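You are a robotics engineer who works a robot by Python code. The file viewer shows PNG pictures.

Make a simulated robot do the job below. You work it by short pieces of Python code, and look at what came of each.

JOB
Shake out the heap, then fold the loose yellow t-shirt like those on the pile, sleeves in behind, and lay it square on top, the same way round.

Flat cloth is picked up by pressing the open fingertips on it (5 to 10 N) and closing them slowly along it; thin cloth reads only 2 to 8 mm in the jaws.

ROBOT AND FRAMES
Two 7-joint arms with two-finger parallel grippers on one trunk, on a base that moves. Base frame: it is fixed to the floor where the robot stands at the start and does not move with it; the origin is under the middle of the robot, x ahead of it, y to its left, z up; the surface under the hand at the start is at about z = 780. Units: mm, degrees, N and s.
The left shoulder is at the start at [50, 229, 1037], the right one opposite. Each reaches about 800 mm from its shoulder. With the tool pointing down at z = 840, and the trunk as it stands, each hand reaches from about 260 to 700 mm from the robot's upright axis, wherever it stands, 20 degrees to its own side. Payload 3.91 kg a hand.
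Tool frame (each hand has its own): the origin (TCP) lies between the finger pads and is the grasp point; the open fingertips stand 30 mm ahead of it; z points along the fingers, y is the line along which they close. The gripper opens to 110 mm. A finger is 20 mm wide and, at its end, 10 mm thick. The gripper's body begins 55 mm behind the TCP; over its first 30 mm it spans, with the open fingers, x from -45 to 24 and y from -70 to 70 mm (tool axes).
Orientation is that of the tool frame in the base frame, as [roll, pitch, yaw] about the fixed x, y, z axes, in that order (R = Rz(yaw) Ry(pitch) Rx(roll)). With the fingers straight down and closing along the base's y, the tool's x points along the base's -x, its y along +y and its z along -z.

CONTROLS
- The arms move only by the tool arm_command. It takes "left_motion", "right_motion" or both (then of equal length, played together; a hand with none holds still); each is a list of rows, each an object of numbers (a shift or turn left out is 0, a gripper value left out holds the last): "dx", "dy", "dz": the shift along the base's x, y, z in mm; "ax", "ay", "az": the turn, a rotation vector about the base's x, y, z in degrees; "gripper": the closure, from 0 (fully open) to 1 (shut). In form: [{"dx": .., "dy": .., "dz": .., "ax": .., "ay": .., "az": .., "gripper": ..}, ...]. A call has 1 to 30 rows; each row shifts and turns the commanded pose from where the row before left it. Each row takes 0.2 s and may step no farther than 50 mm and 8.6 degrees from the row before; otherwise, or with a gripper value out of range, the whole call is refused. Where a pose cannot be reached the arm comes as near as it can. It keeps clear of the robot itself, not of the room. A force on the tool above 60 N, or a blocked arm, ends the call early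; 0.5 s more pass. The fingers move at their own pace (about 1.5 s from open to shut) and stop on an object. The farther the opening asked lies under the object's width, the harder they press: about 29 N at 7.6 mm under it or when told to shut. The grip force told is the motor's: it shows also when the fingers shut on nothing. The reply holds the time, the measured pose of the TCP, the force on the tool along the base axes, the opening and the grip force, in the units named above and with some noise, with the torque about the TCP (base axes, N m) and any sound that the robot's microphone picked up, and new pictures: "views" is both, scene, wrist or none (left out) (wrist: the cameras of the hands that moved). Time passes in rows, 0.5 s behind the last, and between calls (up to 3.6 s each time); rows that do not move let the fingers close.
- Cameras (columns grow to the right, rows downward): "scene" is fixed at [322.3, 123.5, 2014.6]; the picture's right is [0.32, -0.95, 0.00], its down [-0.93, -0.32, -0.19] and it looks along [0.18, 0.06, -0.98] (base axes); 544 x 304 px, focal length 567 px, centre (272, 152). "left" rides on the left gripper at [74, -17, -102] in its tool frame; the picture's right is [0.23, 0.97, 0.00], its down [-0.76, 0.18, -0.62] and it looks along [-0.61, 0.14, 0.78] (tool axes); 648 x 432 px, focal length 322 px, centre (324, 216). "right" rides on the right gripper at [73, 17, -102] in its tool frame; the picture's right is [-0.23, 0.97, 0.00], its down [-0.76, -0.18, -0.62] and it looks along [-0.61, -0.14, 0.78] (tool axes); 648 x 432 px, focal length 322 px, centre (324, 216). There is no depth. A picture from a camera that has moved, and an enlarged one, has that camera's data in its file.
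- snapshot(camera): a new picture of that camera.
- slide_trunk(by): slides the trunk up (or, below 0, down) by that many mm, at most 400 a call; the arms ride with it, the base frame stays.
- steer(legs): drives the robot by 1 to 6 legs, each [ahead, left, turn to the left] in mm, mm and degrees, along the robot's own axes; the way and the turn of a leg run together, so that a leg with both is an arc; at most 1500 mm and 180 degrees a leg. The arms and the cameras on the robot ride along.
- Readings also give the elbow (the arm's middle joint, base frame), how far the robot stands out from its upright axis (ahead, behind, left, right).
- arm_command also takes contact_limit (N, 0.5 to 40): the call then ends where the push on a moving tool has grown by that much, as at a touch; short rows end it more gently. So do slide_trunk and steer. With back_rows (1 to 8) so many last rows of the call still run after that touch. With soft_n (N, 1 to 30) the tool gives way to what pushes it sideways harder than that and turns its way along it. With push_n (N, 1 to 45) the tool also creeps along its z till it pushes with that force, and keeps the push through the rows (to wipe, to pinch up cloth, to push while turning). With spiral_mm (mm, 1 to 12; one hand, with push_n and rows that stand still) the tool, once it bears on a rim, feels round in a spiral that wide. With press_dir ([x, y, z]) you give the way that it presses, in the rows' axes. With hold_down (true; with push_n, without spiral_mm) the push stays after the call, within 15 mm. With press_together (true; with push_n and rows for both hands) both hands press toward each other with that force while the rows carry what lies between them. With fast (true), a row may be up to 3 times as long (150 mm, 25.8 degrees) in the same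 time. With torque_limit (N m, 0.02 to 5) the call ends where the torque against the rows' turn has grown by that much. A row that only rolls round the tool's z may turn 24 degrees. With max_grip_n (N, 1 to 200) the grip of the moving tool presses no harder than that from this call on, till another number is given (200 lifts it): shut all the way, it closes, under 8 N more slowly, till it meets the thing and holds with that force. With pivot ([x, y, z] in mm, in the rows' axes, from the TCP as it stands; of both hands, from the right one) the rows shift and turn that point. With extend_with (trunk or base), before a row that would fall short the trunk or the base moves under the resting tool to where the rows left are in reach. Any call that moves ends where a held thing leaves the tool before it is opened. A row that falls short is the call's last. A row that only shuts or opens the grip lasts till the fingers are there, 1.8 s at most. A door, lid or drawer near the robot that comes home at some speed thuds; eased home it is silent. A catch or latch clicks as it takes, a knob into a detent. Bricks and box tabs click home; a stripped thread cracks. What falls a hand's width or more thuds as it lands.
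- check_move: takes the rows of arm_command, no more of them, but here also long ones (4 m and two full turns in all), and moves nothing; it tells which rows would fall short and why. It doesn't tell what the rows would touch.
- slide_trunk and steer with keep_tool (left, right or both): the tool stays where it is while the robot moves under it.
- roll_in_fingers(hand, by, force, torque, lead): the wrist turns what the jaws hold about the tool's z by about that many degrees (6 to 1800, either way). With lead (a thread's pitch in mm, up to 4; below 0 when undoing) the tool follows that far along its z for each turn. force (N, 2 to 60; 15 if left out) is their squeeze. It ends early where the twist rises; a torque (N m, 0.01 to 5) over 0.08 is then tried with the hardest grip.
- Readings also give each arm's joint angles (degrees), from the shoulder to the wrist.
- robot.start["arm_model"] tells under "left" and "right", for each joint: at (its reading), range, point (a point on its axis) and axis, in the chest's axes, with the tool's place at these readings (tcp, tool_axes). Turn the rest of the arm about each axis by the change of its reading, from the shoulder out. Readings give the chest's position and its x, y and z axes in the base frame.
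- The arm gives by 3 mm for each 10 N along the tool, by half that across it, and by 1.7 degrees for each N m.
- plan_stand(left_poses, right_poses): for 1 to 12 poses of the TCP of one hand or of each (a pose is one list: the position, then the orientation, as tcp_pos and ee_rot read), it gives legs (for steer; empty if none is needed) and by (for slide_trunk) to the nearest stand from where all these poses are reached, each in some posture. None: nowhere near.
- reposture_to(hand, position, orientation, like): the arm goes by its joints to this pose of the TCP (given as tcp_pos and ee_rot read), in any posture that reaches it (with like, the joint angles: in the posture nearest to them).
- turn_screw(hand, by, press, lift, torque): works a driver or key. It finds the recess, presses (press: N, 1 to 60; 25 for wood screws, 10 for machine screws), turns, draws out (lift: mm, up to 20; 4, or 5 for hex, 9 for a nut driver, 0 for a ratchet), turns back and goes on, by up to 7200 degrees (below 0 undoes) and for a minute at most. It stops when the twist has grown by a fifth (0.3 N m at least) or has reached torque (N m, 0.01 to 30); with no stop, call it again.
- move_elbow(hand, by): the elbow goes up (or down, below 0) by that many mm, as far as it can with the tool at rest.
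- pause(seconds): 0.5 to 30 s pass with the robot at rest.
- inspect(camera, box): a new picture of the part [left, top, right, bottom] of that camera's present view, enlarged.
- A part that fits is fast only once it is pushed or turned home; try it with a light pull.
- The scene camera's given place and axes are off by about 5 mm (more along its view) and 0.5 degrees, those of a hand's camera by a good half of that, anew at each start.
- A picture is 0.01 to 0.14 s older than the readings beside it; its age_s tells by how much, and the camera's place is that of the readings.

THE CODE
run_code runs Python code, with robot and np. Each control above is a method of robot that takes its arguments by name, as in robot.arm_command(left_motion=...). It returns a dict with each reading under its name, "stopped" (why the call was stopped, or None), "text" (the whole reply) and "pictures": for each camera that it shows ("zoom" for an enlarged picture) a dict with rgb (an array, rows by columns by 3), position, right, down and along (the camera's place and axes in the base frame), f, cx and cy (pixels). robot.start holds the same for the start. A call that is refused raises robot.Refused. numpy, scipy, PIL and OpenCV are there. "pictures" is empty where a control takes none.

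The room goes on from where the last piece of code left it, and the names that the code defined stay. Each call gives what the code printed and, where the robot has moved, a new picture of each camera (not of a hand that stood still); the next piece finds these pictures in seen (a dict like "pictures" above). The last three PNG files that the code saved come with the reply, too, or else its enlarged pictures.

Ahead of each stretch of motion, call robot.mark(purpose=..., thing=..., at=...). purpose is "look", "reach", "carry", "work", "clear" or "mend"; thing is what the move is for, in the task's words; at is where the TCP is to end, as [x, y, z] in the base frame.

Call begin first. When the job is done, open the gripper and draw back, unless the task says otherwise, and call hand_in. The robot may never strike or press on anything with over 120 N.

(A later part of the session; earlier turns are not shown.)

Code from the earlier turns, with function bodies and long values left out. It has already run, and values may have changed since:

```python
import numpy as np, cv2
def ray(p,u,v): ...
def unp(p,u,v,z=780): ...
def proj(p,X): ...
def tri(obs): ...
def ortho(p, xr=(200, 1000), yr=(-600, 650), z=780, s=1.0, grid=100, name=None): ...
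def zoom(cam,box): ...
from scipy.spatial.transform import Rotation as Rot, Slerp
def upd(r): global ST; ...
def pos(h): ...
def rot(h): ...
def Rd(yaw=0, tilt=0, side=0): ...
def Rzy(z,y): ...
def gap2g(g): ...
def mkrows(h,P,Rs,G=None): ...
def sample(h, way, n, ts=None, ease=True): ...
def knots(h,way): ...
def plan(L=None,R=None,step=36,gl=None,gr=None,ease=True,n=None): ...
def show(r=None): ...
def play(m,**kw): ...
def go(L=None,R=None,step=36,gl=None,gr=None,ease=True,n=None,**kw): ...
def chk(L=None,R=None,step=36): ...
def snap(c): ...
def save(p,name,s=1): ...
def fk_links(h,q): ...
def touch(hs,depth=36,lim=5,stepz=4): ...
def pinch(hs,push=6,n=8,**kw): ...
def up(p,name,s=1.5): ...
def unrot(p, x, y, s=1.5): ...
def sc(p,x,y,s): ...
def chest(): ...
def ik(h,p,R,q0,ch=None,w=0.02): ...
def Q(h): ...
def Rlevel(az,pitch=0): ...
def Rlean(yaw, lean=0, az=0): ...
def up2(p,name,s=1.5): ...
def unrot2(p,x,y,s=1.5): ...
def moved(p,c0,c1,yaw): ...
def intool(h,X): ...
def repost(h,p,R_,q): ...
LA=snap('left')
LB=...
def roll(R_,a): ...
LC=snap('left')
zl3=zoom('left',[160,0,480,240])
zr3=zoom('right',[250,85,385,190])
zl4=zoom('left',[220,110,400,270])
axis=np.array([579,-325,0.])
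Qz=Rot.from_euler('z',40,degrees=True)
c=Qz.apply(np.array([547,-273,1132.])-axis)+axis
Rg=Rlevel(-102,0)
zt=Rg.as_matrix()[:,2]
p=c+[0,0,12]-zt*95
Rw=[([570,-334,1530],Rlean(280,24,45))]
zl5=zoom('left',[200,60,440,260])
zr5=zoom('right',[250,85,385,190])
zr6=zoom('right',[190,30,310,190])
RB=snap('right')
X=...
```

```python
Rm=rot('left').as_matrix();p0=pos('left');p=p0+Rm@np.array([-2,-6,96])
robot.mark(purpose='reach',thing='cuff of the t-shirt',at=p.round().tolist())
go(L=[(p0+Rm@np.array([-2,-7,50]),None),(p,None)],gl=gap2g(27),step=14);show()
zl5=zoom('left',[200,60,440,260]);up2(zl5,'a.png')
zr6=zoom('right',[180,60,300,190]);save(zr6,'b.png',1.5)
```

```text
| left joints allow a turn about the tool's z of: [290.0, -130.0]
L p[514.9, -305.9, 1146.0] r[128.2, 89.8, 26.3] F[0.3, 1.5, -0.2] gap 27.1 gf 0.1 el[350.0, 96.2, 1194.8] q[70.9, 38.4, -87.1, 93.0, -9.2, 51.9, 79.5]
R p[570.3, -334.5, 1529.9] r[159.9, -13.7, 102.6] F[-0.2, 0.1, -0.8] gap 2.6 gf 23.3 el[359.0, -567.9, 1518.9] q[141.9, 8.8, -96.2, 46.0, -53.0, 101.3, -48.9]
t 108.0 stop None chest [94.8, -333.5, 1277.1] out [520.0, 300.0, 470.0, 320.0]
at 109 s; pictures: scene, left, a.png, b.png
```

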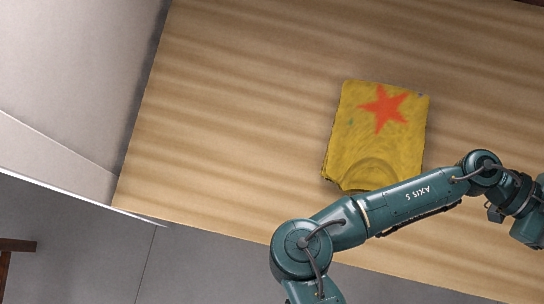

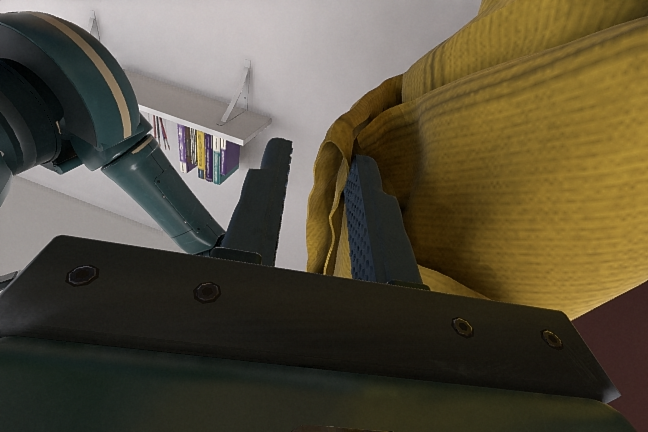

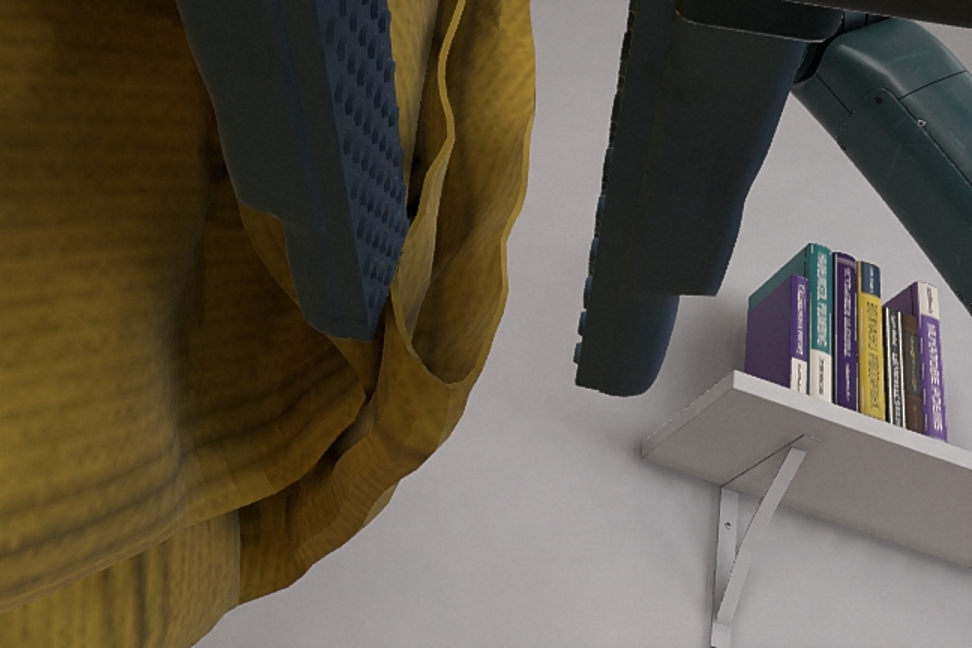

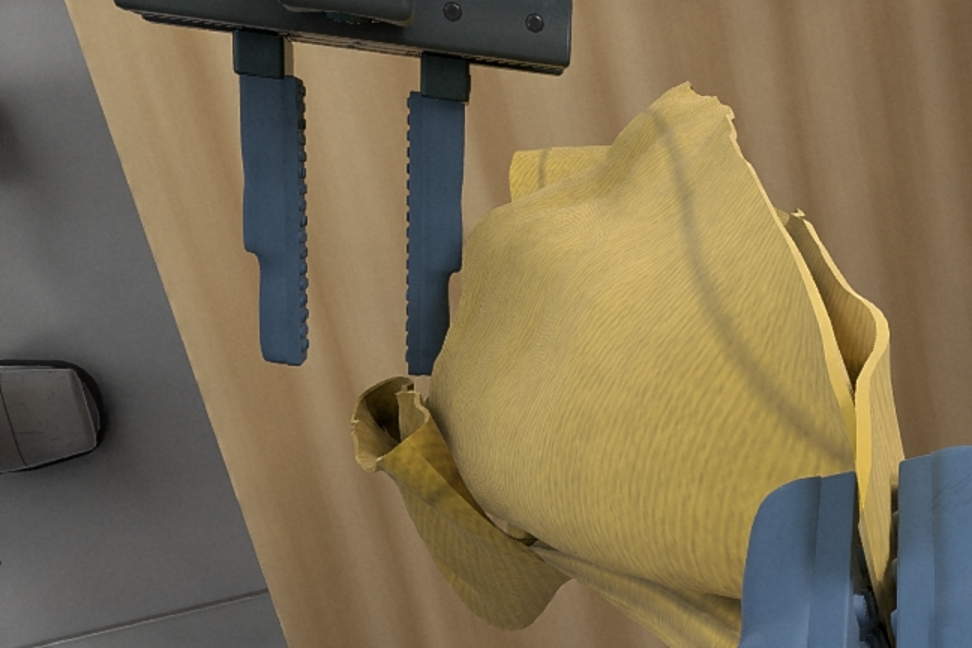

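```python
Rm=rot('left').as_matrix();tipb=pos('left')+Rm@np.array([0,13.5,30])
Rg=Rlevel(-76,4);Rn=Rg.as_matrix();p=tipb-Rn@np.array([0,19,30])+Rn[:,2]*3
robot.mark(purpose='reach',thing='cuff of the t-shirt',at=p.round().tolist())
go(L=[(p,Rg)],gl=gap2g(38),step=26);upd(robot.pause(seconds=.7));show()
zl5=zoom('left',[200,60,440,260]);up2(zl5,'a.png')
zr6=zoom('right',[170,60,290,190]);save(zr6,'b.png',1.5)
```

```text
| left joints allow a turn about the tool's z of: [290.0, -170.0]
L p[498.2, -315.9, 1144.0] r[-4.3, 85.7, -80.6] F[-0.2, 0.9, -0.1] gap 38.1 gf 0.1 el[296.1, 124.1, 1147.9] q[54.6, 46.0, -76.9, 115.1, -5.2, 15.7, 68.5]
R p[570.3, -334.5, 1530.0] r[159.9, -13.7, 102.6] F[-0.3, -0.1, -0.7] gap 2.6 gf 23.5 el[359.1, -569.0, 1518.9] q[141.9, 8.8, -96.2, 46.0, -53.0, 101.3, -48.9]
t 111.1 stop None chest [94.8, -333.5, 1277.1] out [520.0, 300.0, 500.0, 320.0]
at 111 s; pictures: scene, left, a.png, b.png
```

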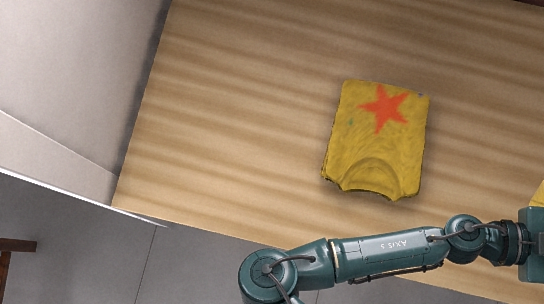

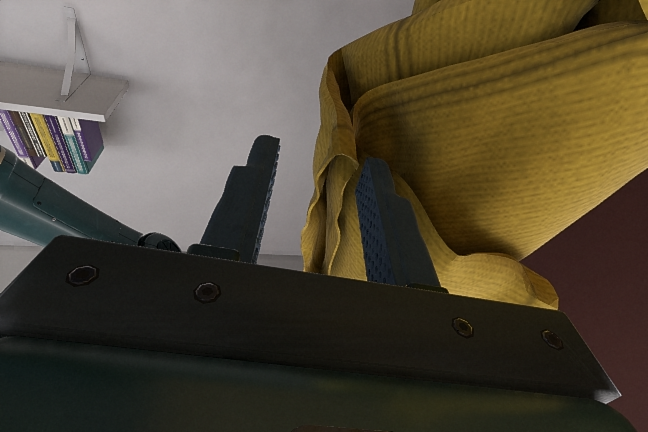

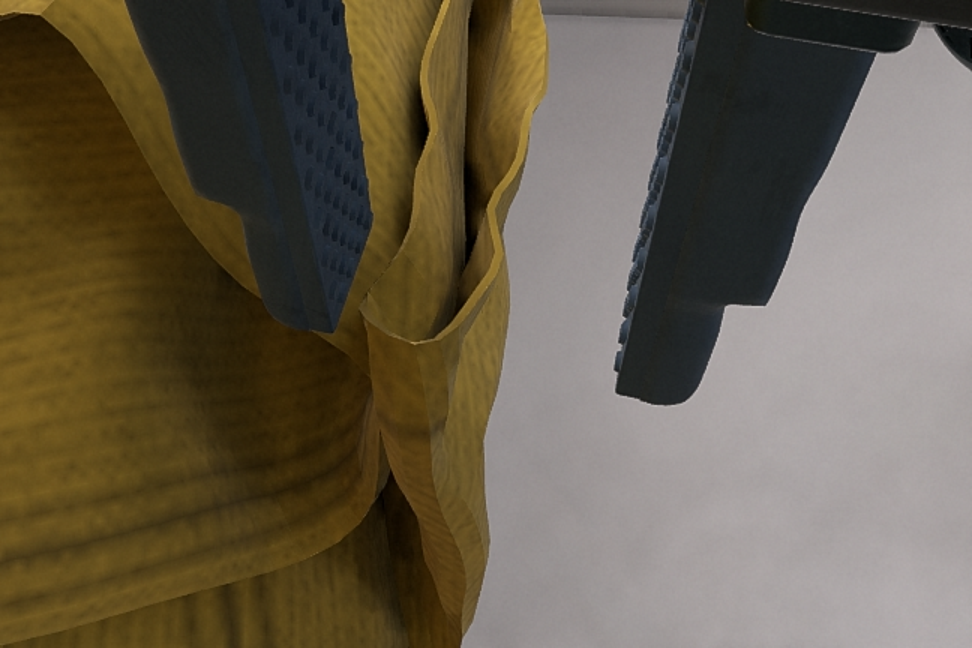

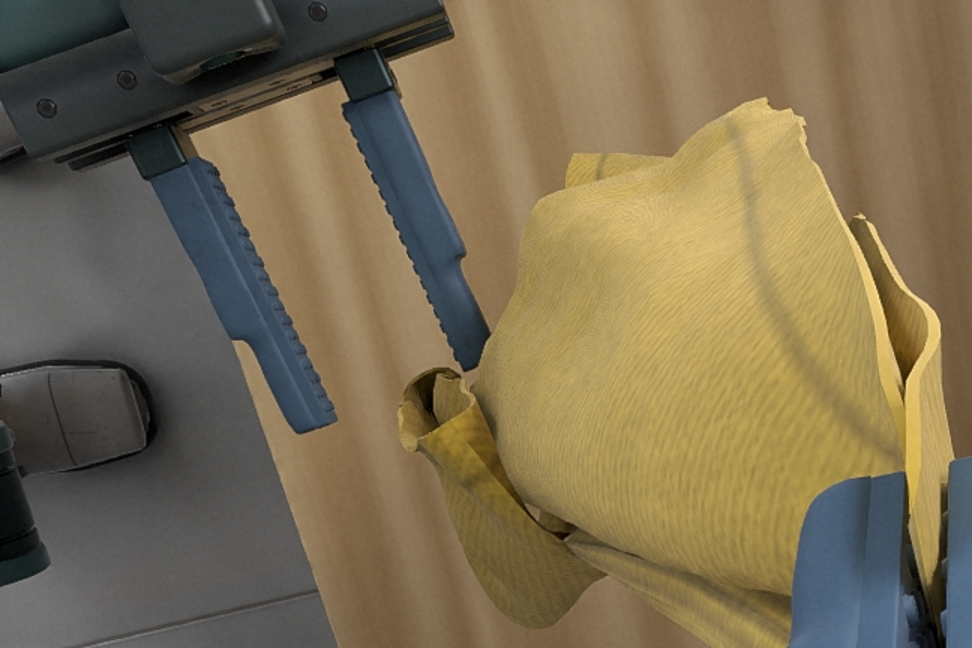

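```python
Rm=rot('left').as_matrix();p0=pos('left')
p=p0+Rm@np.array([0,-3,20])+[0,0,14]
robot.mark(purpose='reach',thing='cuff of the t-shirt',at=p.round().tolist())
go(L=[(p0+Rm@np.array([0,-2,6])+[0,0,26],None),(p,None)],n=3,ease=False);upd(robot.pause(seconds=.7));show()
zl5=zoom('left',[200,60,440,260]);up2(zl5,'a.png')
zr6=zoom('right',[170,60,290,190]);save(zr6,'b.png',1.5)
```

```text
| left joints allow a turn about the tool's z of: [300.0, -170.0]
L p[499.5, -336.4, 1159.5] r[-4.1, 85.7, -80.4] F[-0.2, 1.4, -0.3] gap 38.1 gf 0.0 el[313.0, 112.8, 1152.9] q[58.0, 42.9, -78.4, 115.6, -4.8, 11.7, 70.1]
R p[570.4, -334.5, 1529.9] r[159.9, -13.7, 102.6] F[-0.3, 0.1, -0.7] gap 2.6 gf 23.9 el[359.1, -569.0, 1518.9] q[141.9, 8.8, -96.2, 46.0, -53.0, 101.3, -48.9]
t 112.8 stop None chest [94.9, -333.5, 1277.1] out [520.0, 300.0, 490.0, 320.0]
at 113 s; pictures: scene, left, a.png, b.png
```

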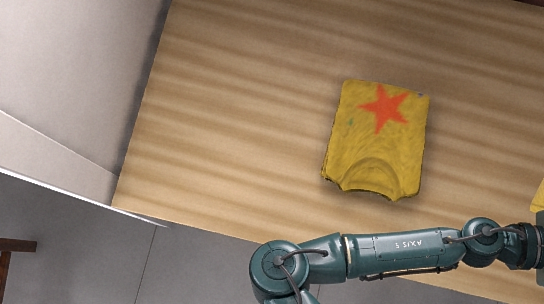

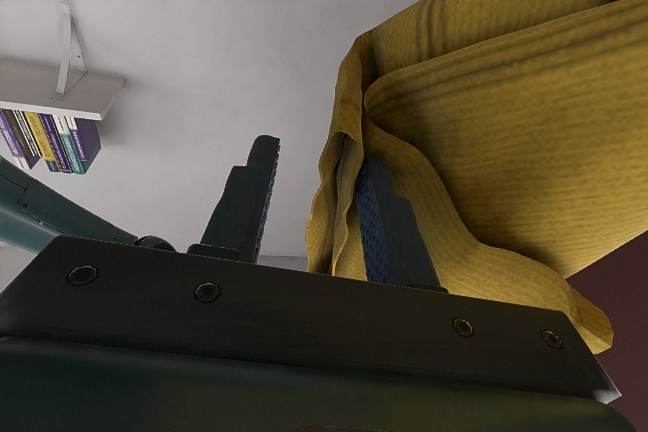

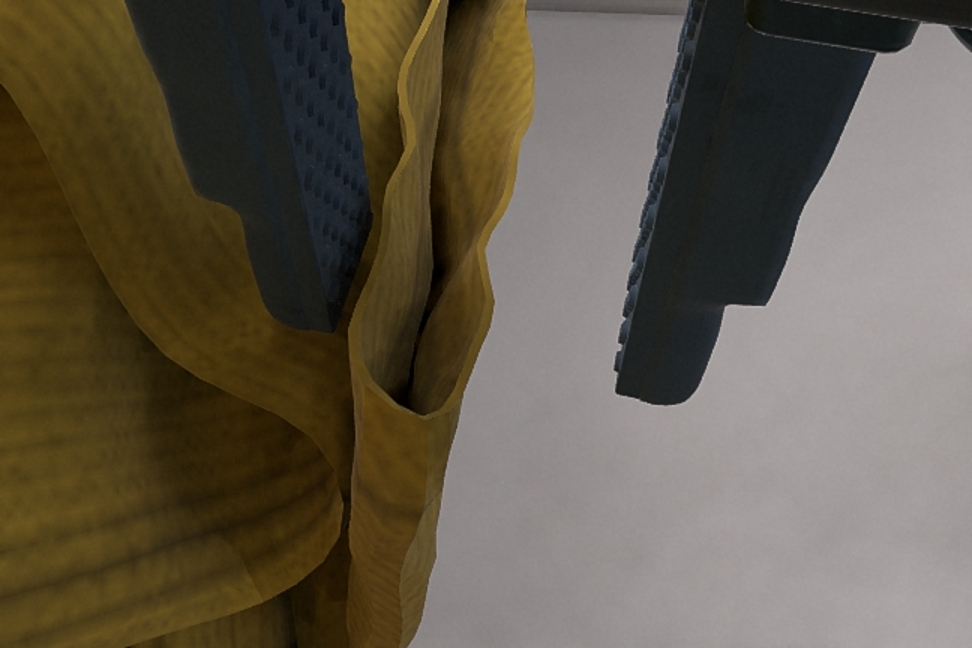

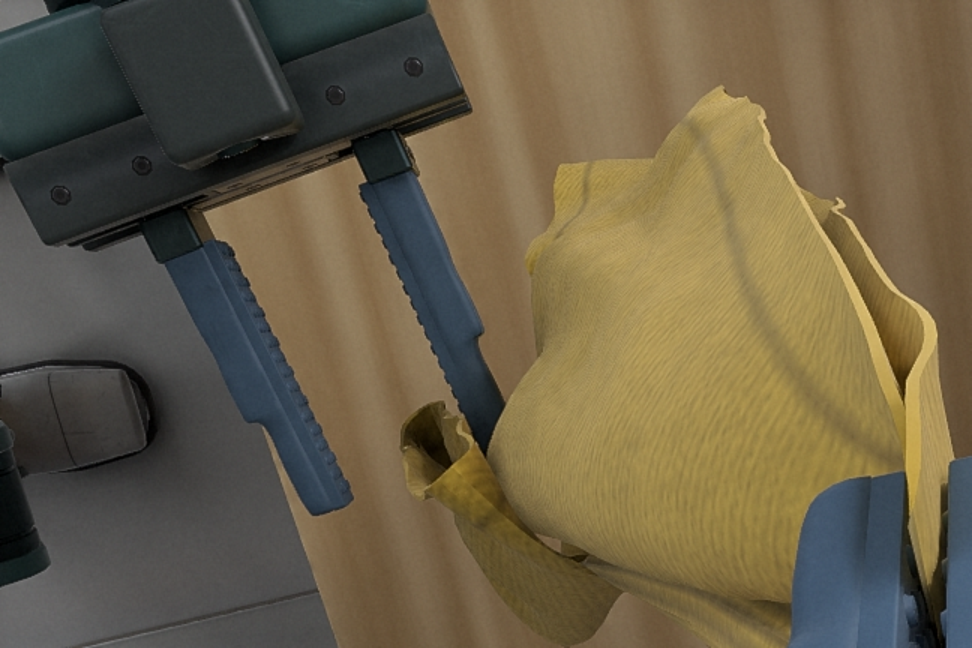

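```python
Rm=rot('left').as_matrix();p0=pos('left');p1=p0+Rm[:,2]*9
robot.mark(purpose='reach',thing='cuff of the t-shirt',at=(p1+Rm[:,1]*15).round().tolist())
P=[p1]+[p1+Rm[:,1]*15*(i+1)/5 for i in range(5)]+[p1+Rm[:,1]*15]*3
G=[gap2g(38)]+[gap2g(38-38*(i+1)/5) for i in range(5)]+[1.0]*3
play({'left_motion':mkrows('left',P,[rot('left')]*len(P),G)});upd(robot.pause(seconds=.8));show()
zl5=zoom('left',[200,60,440,260]);up2(zl5,'a.png')
zr6=zoom('right',[170,60,290,190]);save(zr6,'b.png',1.5)
```

```text
| left joints allow a turn about the tool's z of: [300.0, -160.0]
L p[516.5, -341.6, 1160.3] r[-5.1, 85.8, -81.5] F[-0.3, 1.5, -0.1] gap 2.5 gf 29.3 el[323.9, 104.1, 1155.9] q[59.8, 40.7, -79.0, 111.8, -4.4, 13.1, 70.8]
R p[570.3, -334.5, 1530.0] r[159.9, -13.7, 102.6] F[-0.4, 0.1, -0.8] gap 2.6 gf 23.4 el[359.1, -569.0, 1518.9] q[141.9, 8.8, -96.2, 46.0, -53.0, 101.3, -48.9]
t 115.9 stop None chest [94.8, -333.5, 1277.1] out [520.0, 300.0, 480.0, 320.0]
at 116 s; pictures: scene, left, a.png, b.png
```

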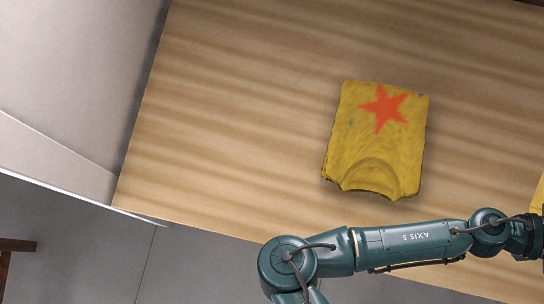

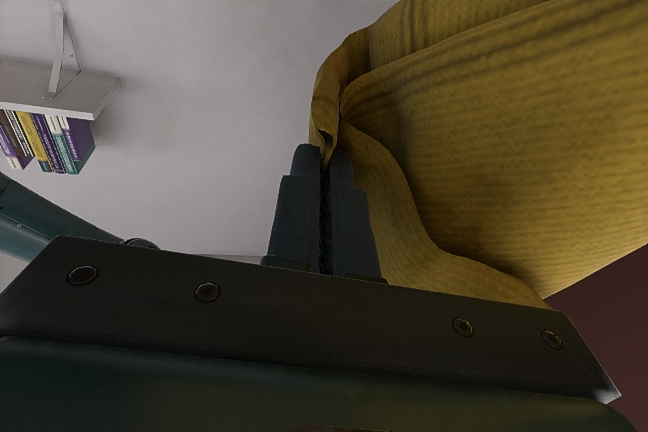

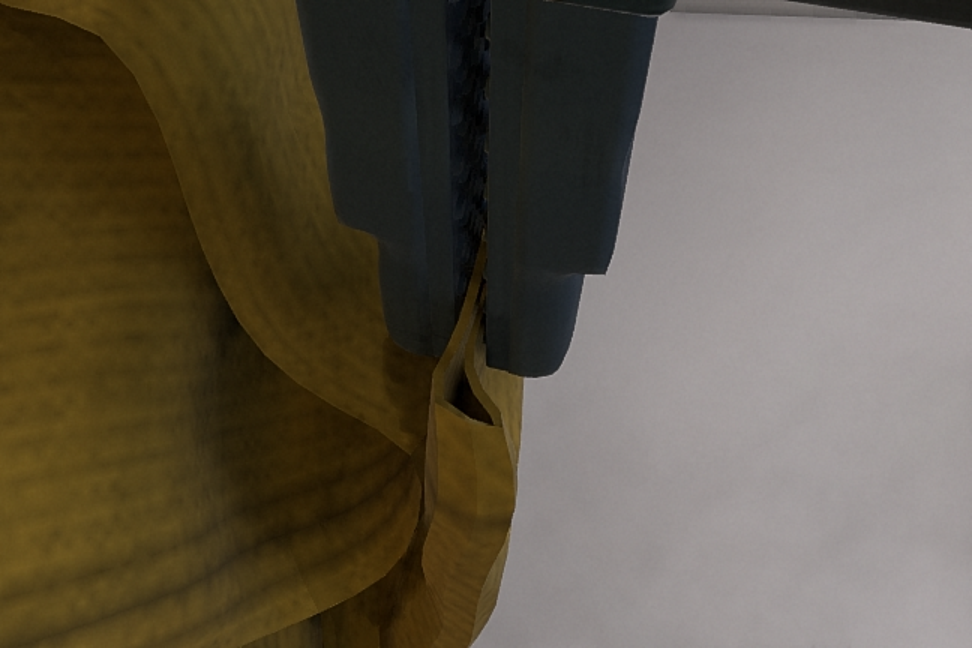

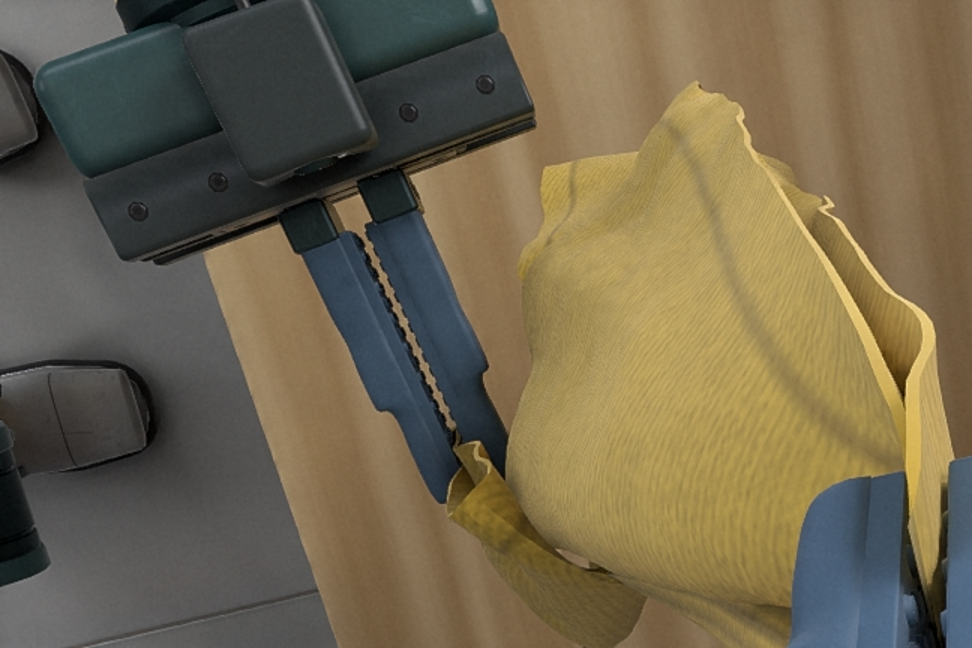

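```python
show()
Rw=[([578,-375,1500],Rlean(225,22,55)),([588,-450,1430],Rlean(160,20,75)),([600,-530,1330],Rd(95,18))]
Lw=[([528,-290,1190],Rlevel(-80,-20)),([550,-230,1280],Rlevel(-84,-58)),([575,-205,1420],Rd(-85,-8))]
q=Q('right');ql=Q('left')
for a_,b_ in zip(Rw,Lw):
    q,e,el=ik('right',*a_,q);ql,e2,el2=ik('left',*b_,ql)
    ta=np.array(a_[0])+a_[1].as_matrix()[:,2]*25;tb=np.array(b_[0])+b_[1].as_matrix()[:,2]*25
    print(q,e,el,'|',ql,e2,el2,np.linalg.norm(ta-tb).round())
r=chk(L=Lw,R=Rw)
```

```text
L p[516.5, -341.6, 1160.3] r[-5.1, 85.8, -81.5] F[-0.3, 1.5, -0.1] gap 2.5 gf 29.3 el[323.9, 104.1, 1155.9] q[59.8, 40.7, -79.0, 111.8, -4.4, 13.1, 70.8]
R p[570.3, -334.5, 1530.0] r[159.9, -13.7, 102.6] F[-0.4, 0.1, -0.8] gap 2.6 gf 23.4 el[359.1, -569.0, 1518.9] q[141.9, 8.8, -96.2, 46.0, -53.0, 101.3, -48.9]
t 115.9 stop None chest [94.8, -333.5, 1277.1] out [520.0, 300.0, 480.0, 320.0]
[ 143.   17. -106.   55.  -44.   98.    3.] 0.0 [ 355. -611. 1516.] | [ 102.   46. -109.  112.  -19.   21.  107.] 0.1 [ 331.  128. 1320.] 305.0
[ 146.   28. -123.   69.  -33.   91.   60.] 0.0 [ 340. -675. 1505.] | [ 134.   32. -122.   94.  -31.   61.  133.] 0.0 [ 313.   67. 1458.] 251.0
[ 149.   34. -145.   78.  -26.   84.  110.] 0.0 [ 328. -705. 1495.] | [ 142.    1. -128.   47.  -38.  110.  124.] 0.0 [ 328.  -94. 1512.] 334.0
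every row is in reach
at 116 s; pictures: scene
```

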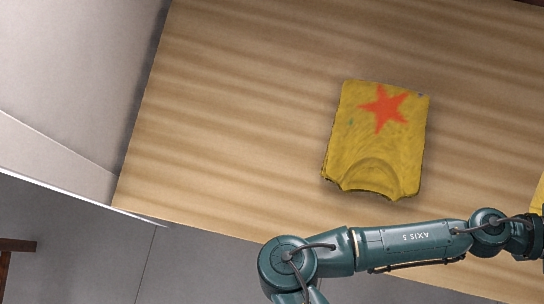

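```python
RB=snap('right');save(RB,'a.png',1.5)
print('cab floor',unp(RB,178,217,0).round(),unp(RB,200,283,0).round(),'cab top',[unp(RB,75,337,z).round() for z in (800,900)])
print('table corners',unp(RB,208,210,780).round(),unp(RB,431,155,780).round(),unp(RB,137,0,780).round())
print('feet',unp(RB,143,82,30).round(),unp(RB,164,142,30).round())
robot.mark(purpose='work',thing='shake out the t-shirt',at=[575,-205,1420])
go(L=Lw,R=Rw,step=34,gl=1.0,gr=1.0);upd(robot.pause(seconds=1.5));show()
```

```text
cab floor [ 198. -812.    0.] [  215. -1204.     0.] cab top [array([  39., -838.,  800.]), array([  98., -774.,  900.])]
table corners [ 438. -561.  780.] [1109. -510.  780.] [399. -82. 780.]
feet [ 215. -192.   30.] [ 233. -444.   30.]
| left joints allow a turn about the tool's z of: [310.0, -50.0] right joints allow a turn about the tool's z of: [70.0, -290.0]
| left joints allow a turn about the tool's z of: [300.0, -50.0] right joints allow a turn about the tool's z of: [60.0, -300.0]
L p[575.2, -204.9, 1420.6] r[179.9, -7.9, 94.7] F[0.0, 0.3, -0.5] gap 2.5 gf 29.2 el[325.9, -95.0, 1514.0] q[141.9, 0.8, -128.9, 46.9, -37.2, 109.4, 123.0]
R p[600.0, -529.7, 1330.4] r[179.9, 18.2, -85.1] F[-0.2, 0.2, -0.2] gap 2.6 gf 23.6 el[348.9, -735.0, 1452.9] q[138.9, 41.4, -124.6, 77.7, -40.5, 90.3, 119.3]
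t 125.1 stop None chest [94.8, -333.5, 1277.2] out [540.0, 300.0, 300.0, 500.0]
at 125 s; pictures: scene, right, left, a.png
```

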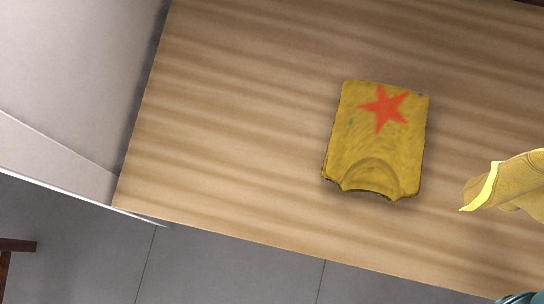

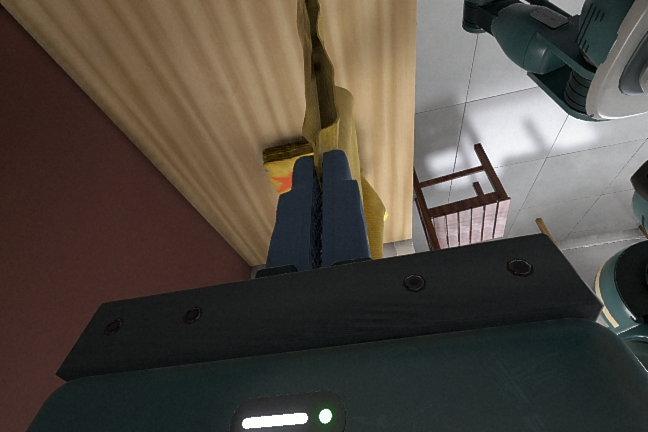

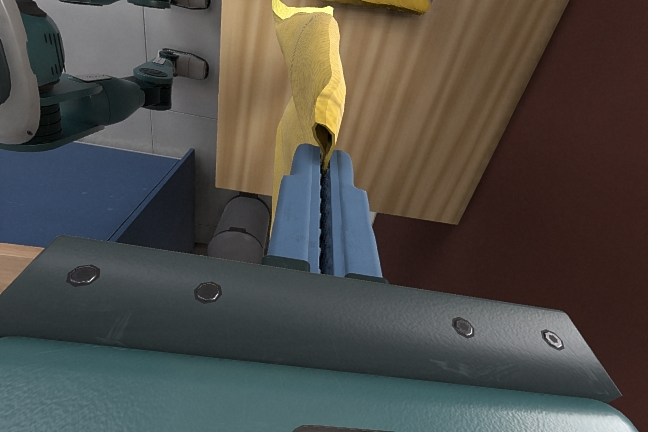

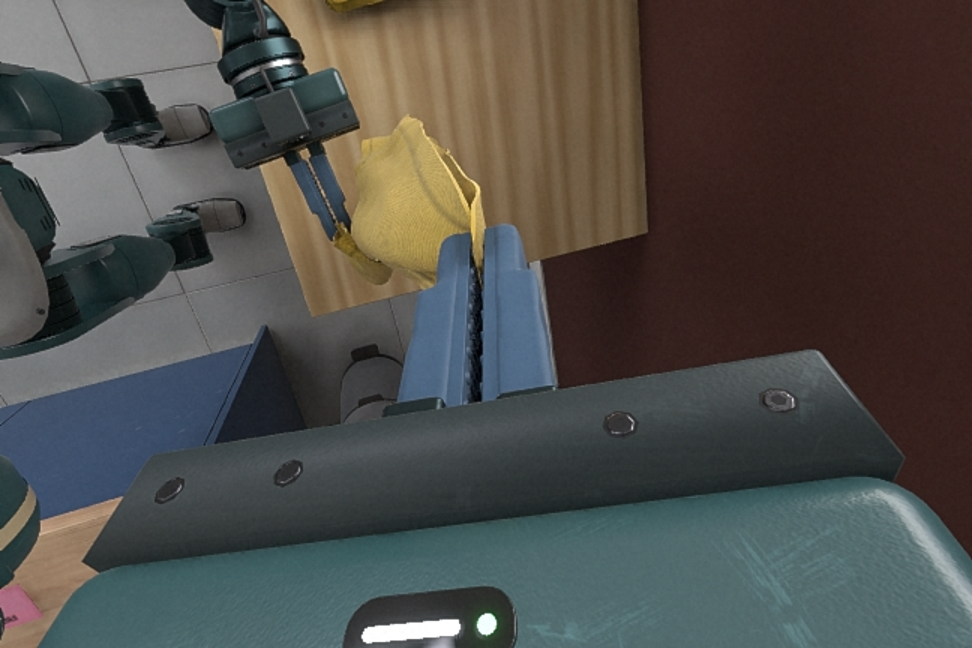

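```python
zs=zoom('scene',[450,145,544,225]);save(zs,'c.png',2)
zl=zoom('left',[230,0,400,150]);save(zl,'a.png',1.5)
zr=zoom('right',[250,0,420,260]);save(zr,'b.png',1.5)
```

```text
at 125 s; pictures: c.png, a.png, b.png
```

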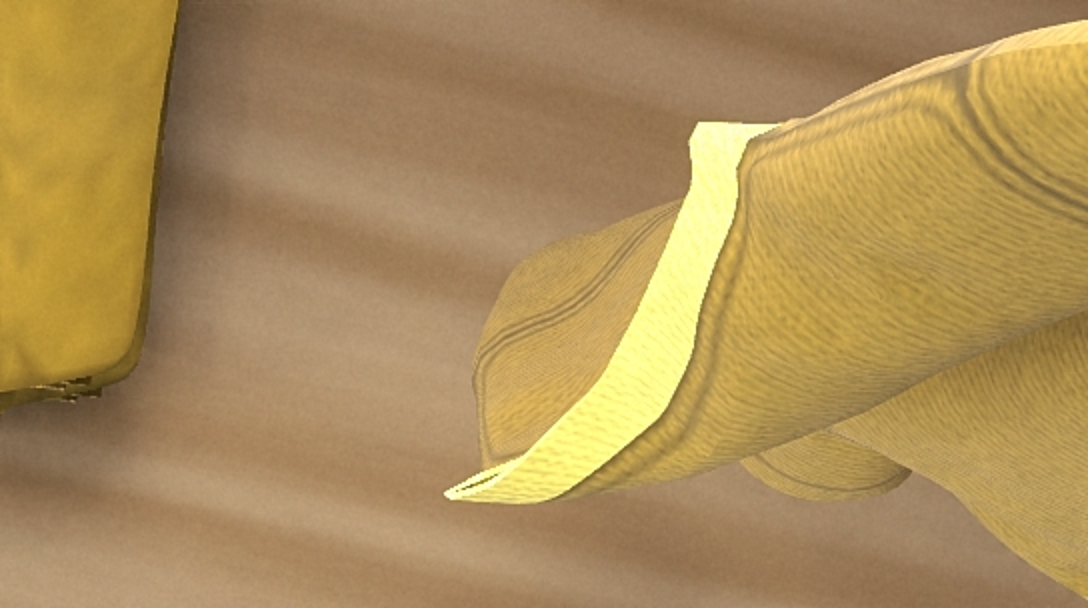

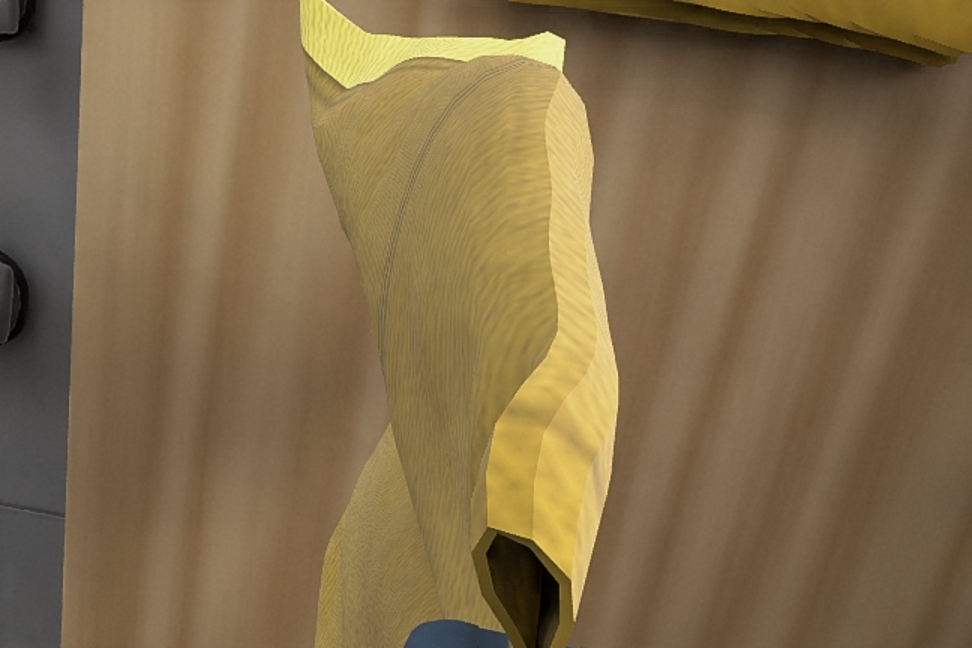

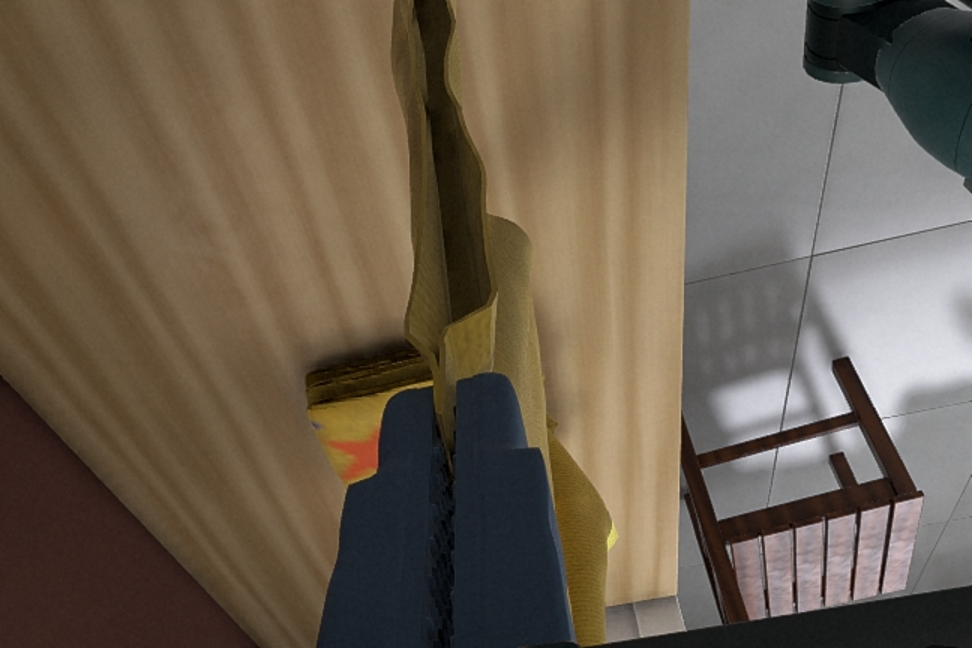

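```python
TH=5.0;O=np.array([95,-333,0.]);Qw=Rot.from_euler('z',TH,degrees=True)
def W(u,v,z): return O+Qw.apply([u,v,z])
def toW(X): return Qw.inv().apply(np.array(X,float)-O)
def tipof(h,d=25): return pos(h)+rot(h).as_matrix()[:,2]*d
def at_tip(X,R_,d=25): return (np.array(X,float)-R_.as_matrix()[:,2]*d,R_)
def RW(yaw,fwd=0,left=0):
    # yaw in the work frame; fingers lean 'fwd' toward +u and 'left' toward +v
    return Qw*Rot.from_euler('y',-fwd,degrees=True)*Rot.from_euler('x',left,degrees=True)*Rd(yaw)
print(toW(tipof('left')).round(),toW(tipof('right')).round())
print('HPS B',toW(tri([sc(zs,697,123,2),sc(zl,550,33,1.5)])[0]).round(),tri([sc(zs,697,123,2),sc(zl,550,33,1.5)])[1])
print('HPS A',toW(tri([sc(zs,447,495,2),sc(zr,618,530,1.5)])[0]).round(),tri([sc(zs,447,495,2),sc(zr,618,530,1.5)])[1])
robot.mark(purpose='work',thing='shake out the t-shirt',at=pos('left').round().tolist())
sp=Qw.apply([0,-12,0])
rowsL=[dict(dz=-50),dict(dz=55),dict(dz=-55),dict(dz=55),dict(dz=-55),dict(dz=50),dict()]
rowsR=[dict(r) for r in rowsL];rowsR[0].update(dx=float(sp[0]),dy=float(sp[1]))
play({'left_motion':rowsL,'right_motion':rowsR},fast=True);upd(robot.pause(seconds=1.5));show()
zs=zoom('scene',[450,135,544,225]);save(zs,'c.png',2)
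```

```text
[ 490.   89. 1396.] [ 486. -232. 1307.]
HPS B [ 484.  159. 1202.] [array([-2. , -5.4]), array([-6.8,  2.6])]
HPS A [ 429.  157. 1084.] [array([  1.5, -20.7]), array([ 7.8, -2.8])]
| left joints allow a turn about the tool's z of: [300.0, -50.0] right joints allow a turn about the tool's z of: [60.0, -300.0]
L p[574.7, -205.0, 1420.5] r[179.9, -7.9, 94.7] F[0.1, 0.2, -0.7] gap 2.5 gf 28.9 el[327.0, -92.1, 1513.1] q[141.5, 1.3, -127.4, 47.4, -38.5, 109.6, 123.8]
R p[600.8, -541.6, 1330.6] r[179.9, 18.2, -85.0] F[-0.3, 0.2, -0.4] gap 2.6 gf 23.4 el[352.1, -745.0, 1438.9] q[135.7, 44.0, -119.1, 77.3, -44.5, 93.1, 120.1]
t 129.0 stop None chest [94.7, -333.5, 1278.0] out [540.0, 300.0, 300.0, 500.0]
at 129 s; pictures: scene, right, c.png
```

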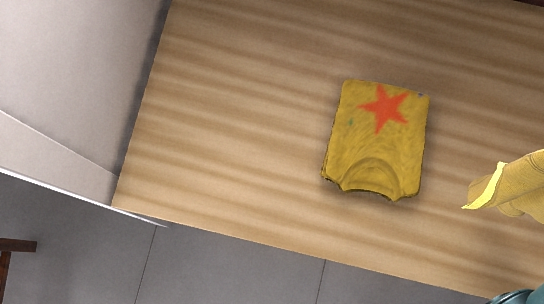

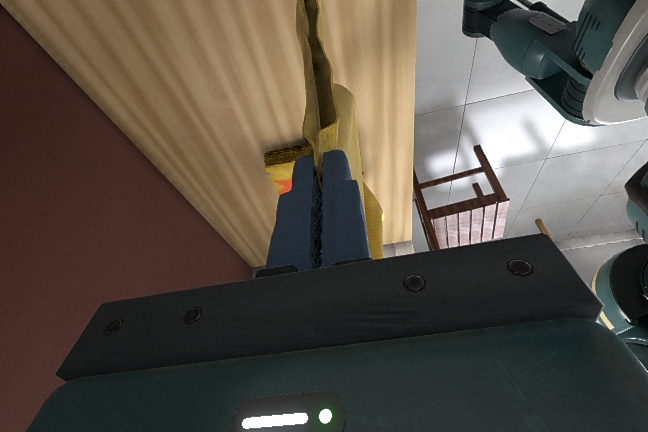

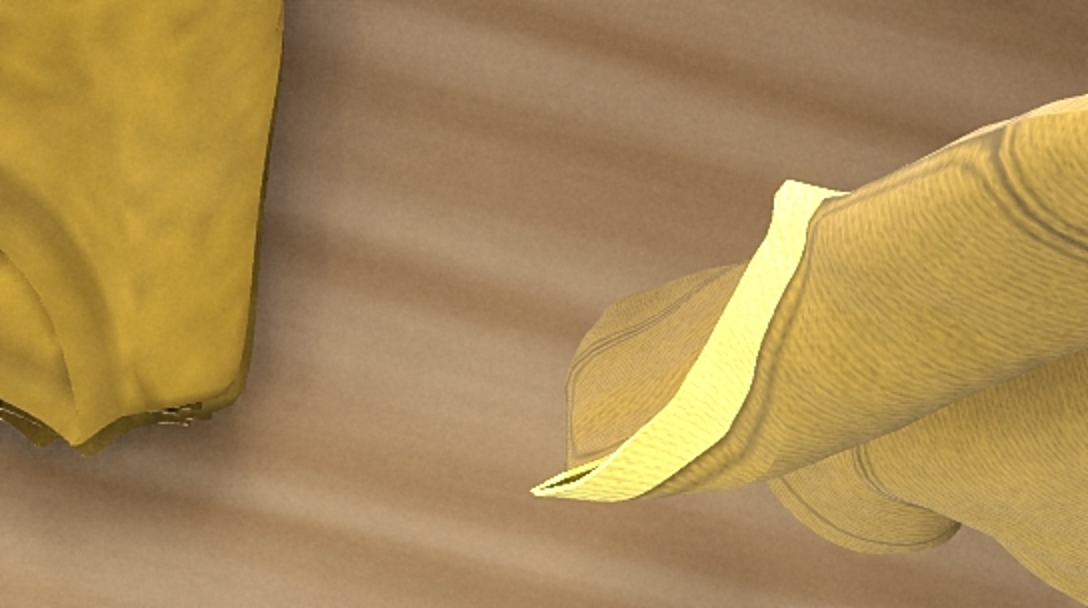

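```python
VL,VR=68,-265
L1_=at_tip(W(272,VL,1330),RW(-90,-15,5));R1_=at_tip(W(272,VR,1240),RW(90,-15,16))
print(ik('left',*L1_,Q('left')),ik('right',*R1_,Q('right')))
r=chk(L=[L1_],R=[R1_])
ch=(chest()[0]-[0,0,200],chest()[1])
def cat(h,a,S=538,u0=300):
    s=np.sqrt(h*h+2*h*a);ut=u0+S-s
    uL=ut+a*np.arcsinh(s/a);s2=max(s-90,1)
    return uL,ut+a*np.arcsinh(s2/a),np.hypot(a,s2)-a,s
ql=ik('left',*L1_,Q('left'))[0];qr=ik('right',*R1_,Q('right'))[0]
for h,a,f in [(350,60,12),(270,55,18),(200,40,24),(165,20,22)]:
    uL,uR,hR,s=cat(h,a)
    ql,e,el=ik('left',*at_tip(W(uL,VL,780+h),RW(-90,f,5)),ql,ch=ch);qr,e2,el2=ik('right',*at_tip(W(uR,VR,780+hR),RW(90,f,16)),qr,ch=ch)
    print(h,round(uL),round(uR),round(hR),round(s),ql,e,el,qr,e2,el2)
```

```text
(array([ 160.,   17., -123.,  101.,  -16.,   95.,  148.]), 0.0, array([ 232.,  -19., 1558.])) (array([ 147.,   74., -120.,  121.,  -42.,  101.,  144.]), 0.0, array([ 254., -843., 1359.]))
every row is in reach
350 589 574 261 406 [ 133.   -5. -137.   40.  -38.   91.  120.] 0.0 [ 363. -120. 1276.] [ 125.   43. -118.   72.  -56.   78.  112.] 0.0 [ 383. -737. 1207.]
270 653 635 182 320 [ 122.   -7. -140.   36.  -42.   78.  120.] 0.0 [ 395. -126. 1229.] [ 113.   39. -118.   65.  -58.   65.  105.] 0.0 [ 414. -718. 1169.]
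200 700 682 112 237 [ 112.   -9. -144.   30.  -46.   67.  120.] 0.0 [ 417. -135. 1179.] [ 103.   35. -117.   56.  -59.   53.   99.] 0.0 [ 437. -698. 1127.]
165 712 699 76 184 [ 100.  -15. -144.    8.  -46.   74.  112.] 1.0 [ 427. -165. 1112.] [  96.   29. -115.   44.  -56.   55.   93.] 0.0 [ 454. -668. 1099.]
at 129 s; pictures: scene
```

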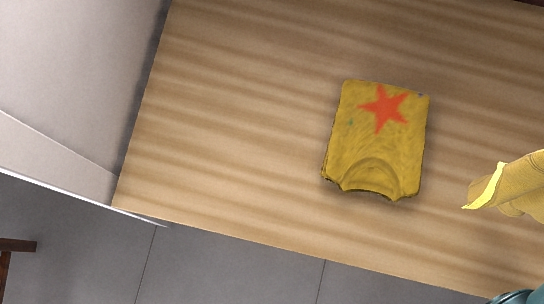

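```python
print(tri([(LA,89,64),(LB,45,74),(LC,174,50)]))
print('shelf',tri([(LA,122,182),(LB,86,197)]))
```

```text
(array([  126.65876978, -1264.90263846,  1140.72605339]), [array([ 0.2, -0.5]), array([ 0.7, -0.1]), array([-0.9,  0.6])])
shelf (array([  171.65967634, -1426.93955059,  1614.54549655]), [array([-0. ,  0.3]), array([ 0.1, -0.3])])
at 129 s; pictures: none, as the robot has not moved
```

```python
robot.mark(purpose='carry',thing='loose yellow t-shirt',at=(L1_[0]-[0,0,200]).round().tolist())
Lm=at_tip(W(330,VL+5,1385),RW(-90,-10,6));Rm_=at_tip(W(330,VR+5,1295),RW(90,-10,16))
go(L=[Lm,L1_],R=[Rm_,R1_],step=26)
r=upd(robot.slide_trunk(by=-200));print(r['stopped']);upd(robot.pause(seconds=1));show()
```

```text
| left joints allow a turn about the tool's z of: [350.0, -30.0] right joints allow a turn about the tool's z of: [30.0, -320.0]
None
L p[367.3, -242.9, 1154.7] r[-165.0, -4.8, 93.8] F[0.3, 0.0, -0.9] gap 2.5 gf 29.0 el[243.1, -10.9, 1350.0] q[157.1, 18.2, -119.2, 100.6, -18.1, 95.8, 150.7]
R p[395.9, -579.5, 1063.3] r[164.4, 15.5, -89.3] F[-0.5, 0.9, 0.0] gap 2.6 gf 23.4 el[253.0, -843.0, 1161.1] q[148.4, 73.5, -121.6, 121.3, -41.8, 100.8, 143.4]
t 135.5 stop None chest [94.5, -333.9, 1077.6] out [380.0, 300.0, 370.0, 590.0]
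at 136 s; pictures: scene, right, left
```

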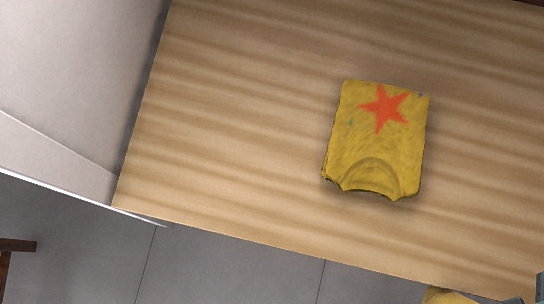

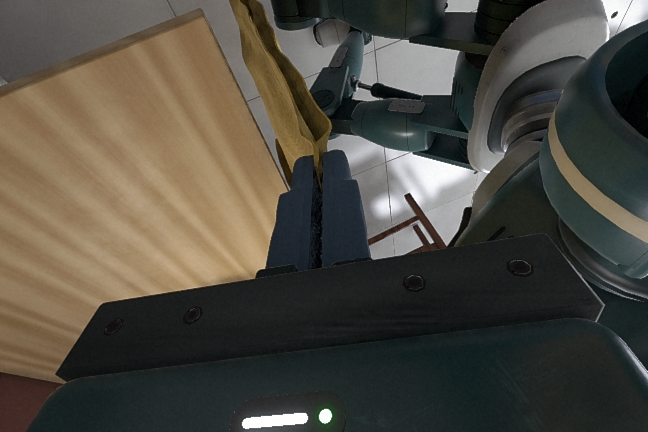

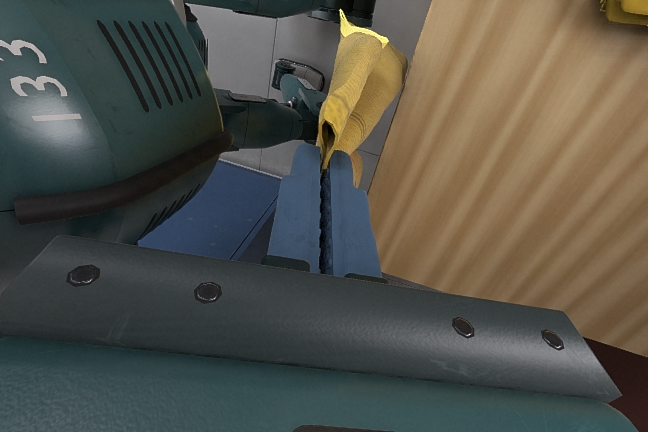

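```python
robot.mark(purpose='work',thing='spread the t-shirt face down',at=W(560,VL,1105).round().tolist())
Lw=[at_tip(W(400,VL,1095),RW(-90,-3,5)),at_tip(W(560,VL,1080),RW(-90,12,5))]
Rw=[at_tip(W(375,VR,1008),RW(90,-3,16)),at_tip(W(525,VR,996),RW(90,12,16))]
go(L=Lw,R=Rw,step=20);upd(robot.pause(seconds=.8));show()
zs=zoom('scene',[420,160,544,304]);save(zs,'c.png',2)
```

```text
| left joints allow a turn about the tool's z of: [310.0, -40.0] right joints allow a turn about the tool's z of: [60.0, -290.0]
L p[641.5, -218.9, 1103.4] r[167.6, -5.0, 96.1] F[0.0, 0.2, -0.4] gap 2.5 gf 29.4 el[355.2, -69.1, 1283.9] q[133.7, 5.3, -127.2, 63.4, -50.1, 82.3, 133.6]
R p[636.9, -558.8, 1019.7] r[-167.5, 15.7, -81.5] F[-0.2, 0.5, -0.7] gap 2.6 gf 23.7 el[350.9, -778.0, 1192.1] q[127.3, 52.6, -121.4, 90.2, -60.4, 71.3, 118.4]
t 139.9 stop None chest [94.6, -333.5, 1078.2] out [600.0, 300.0, 310.0, 540.0]
at 140 s; pictures: scene, right, left, c.png
```

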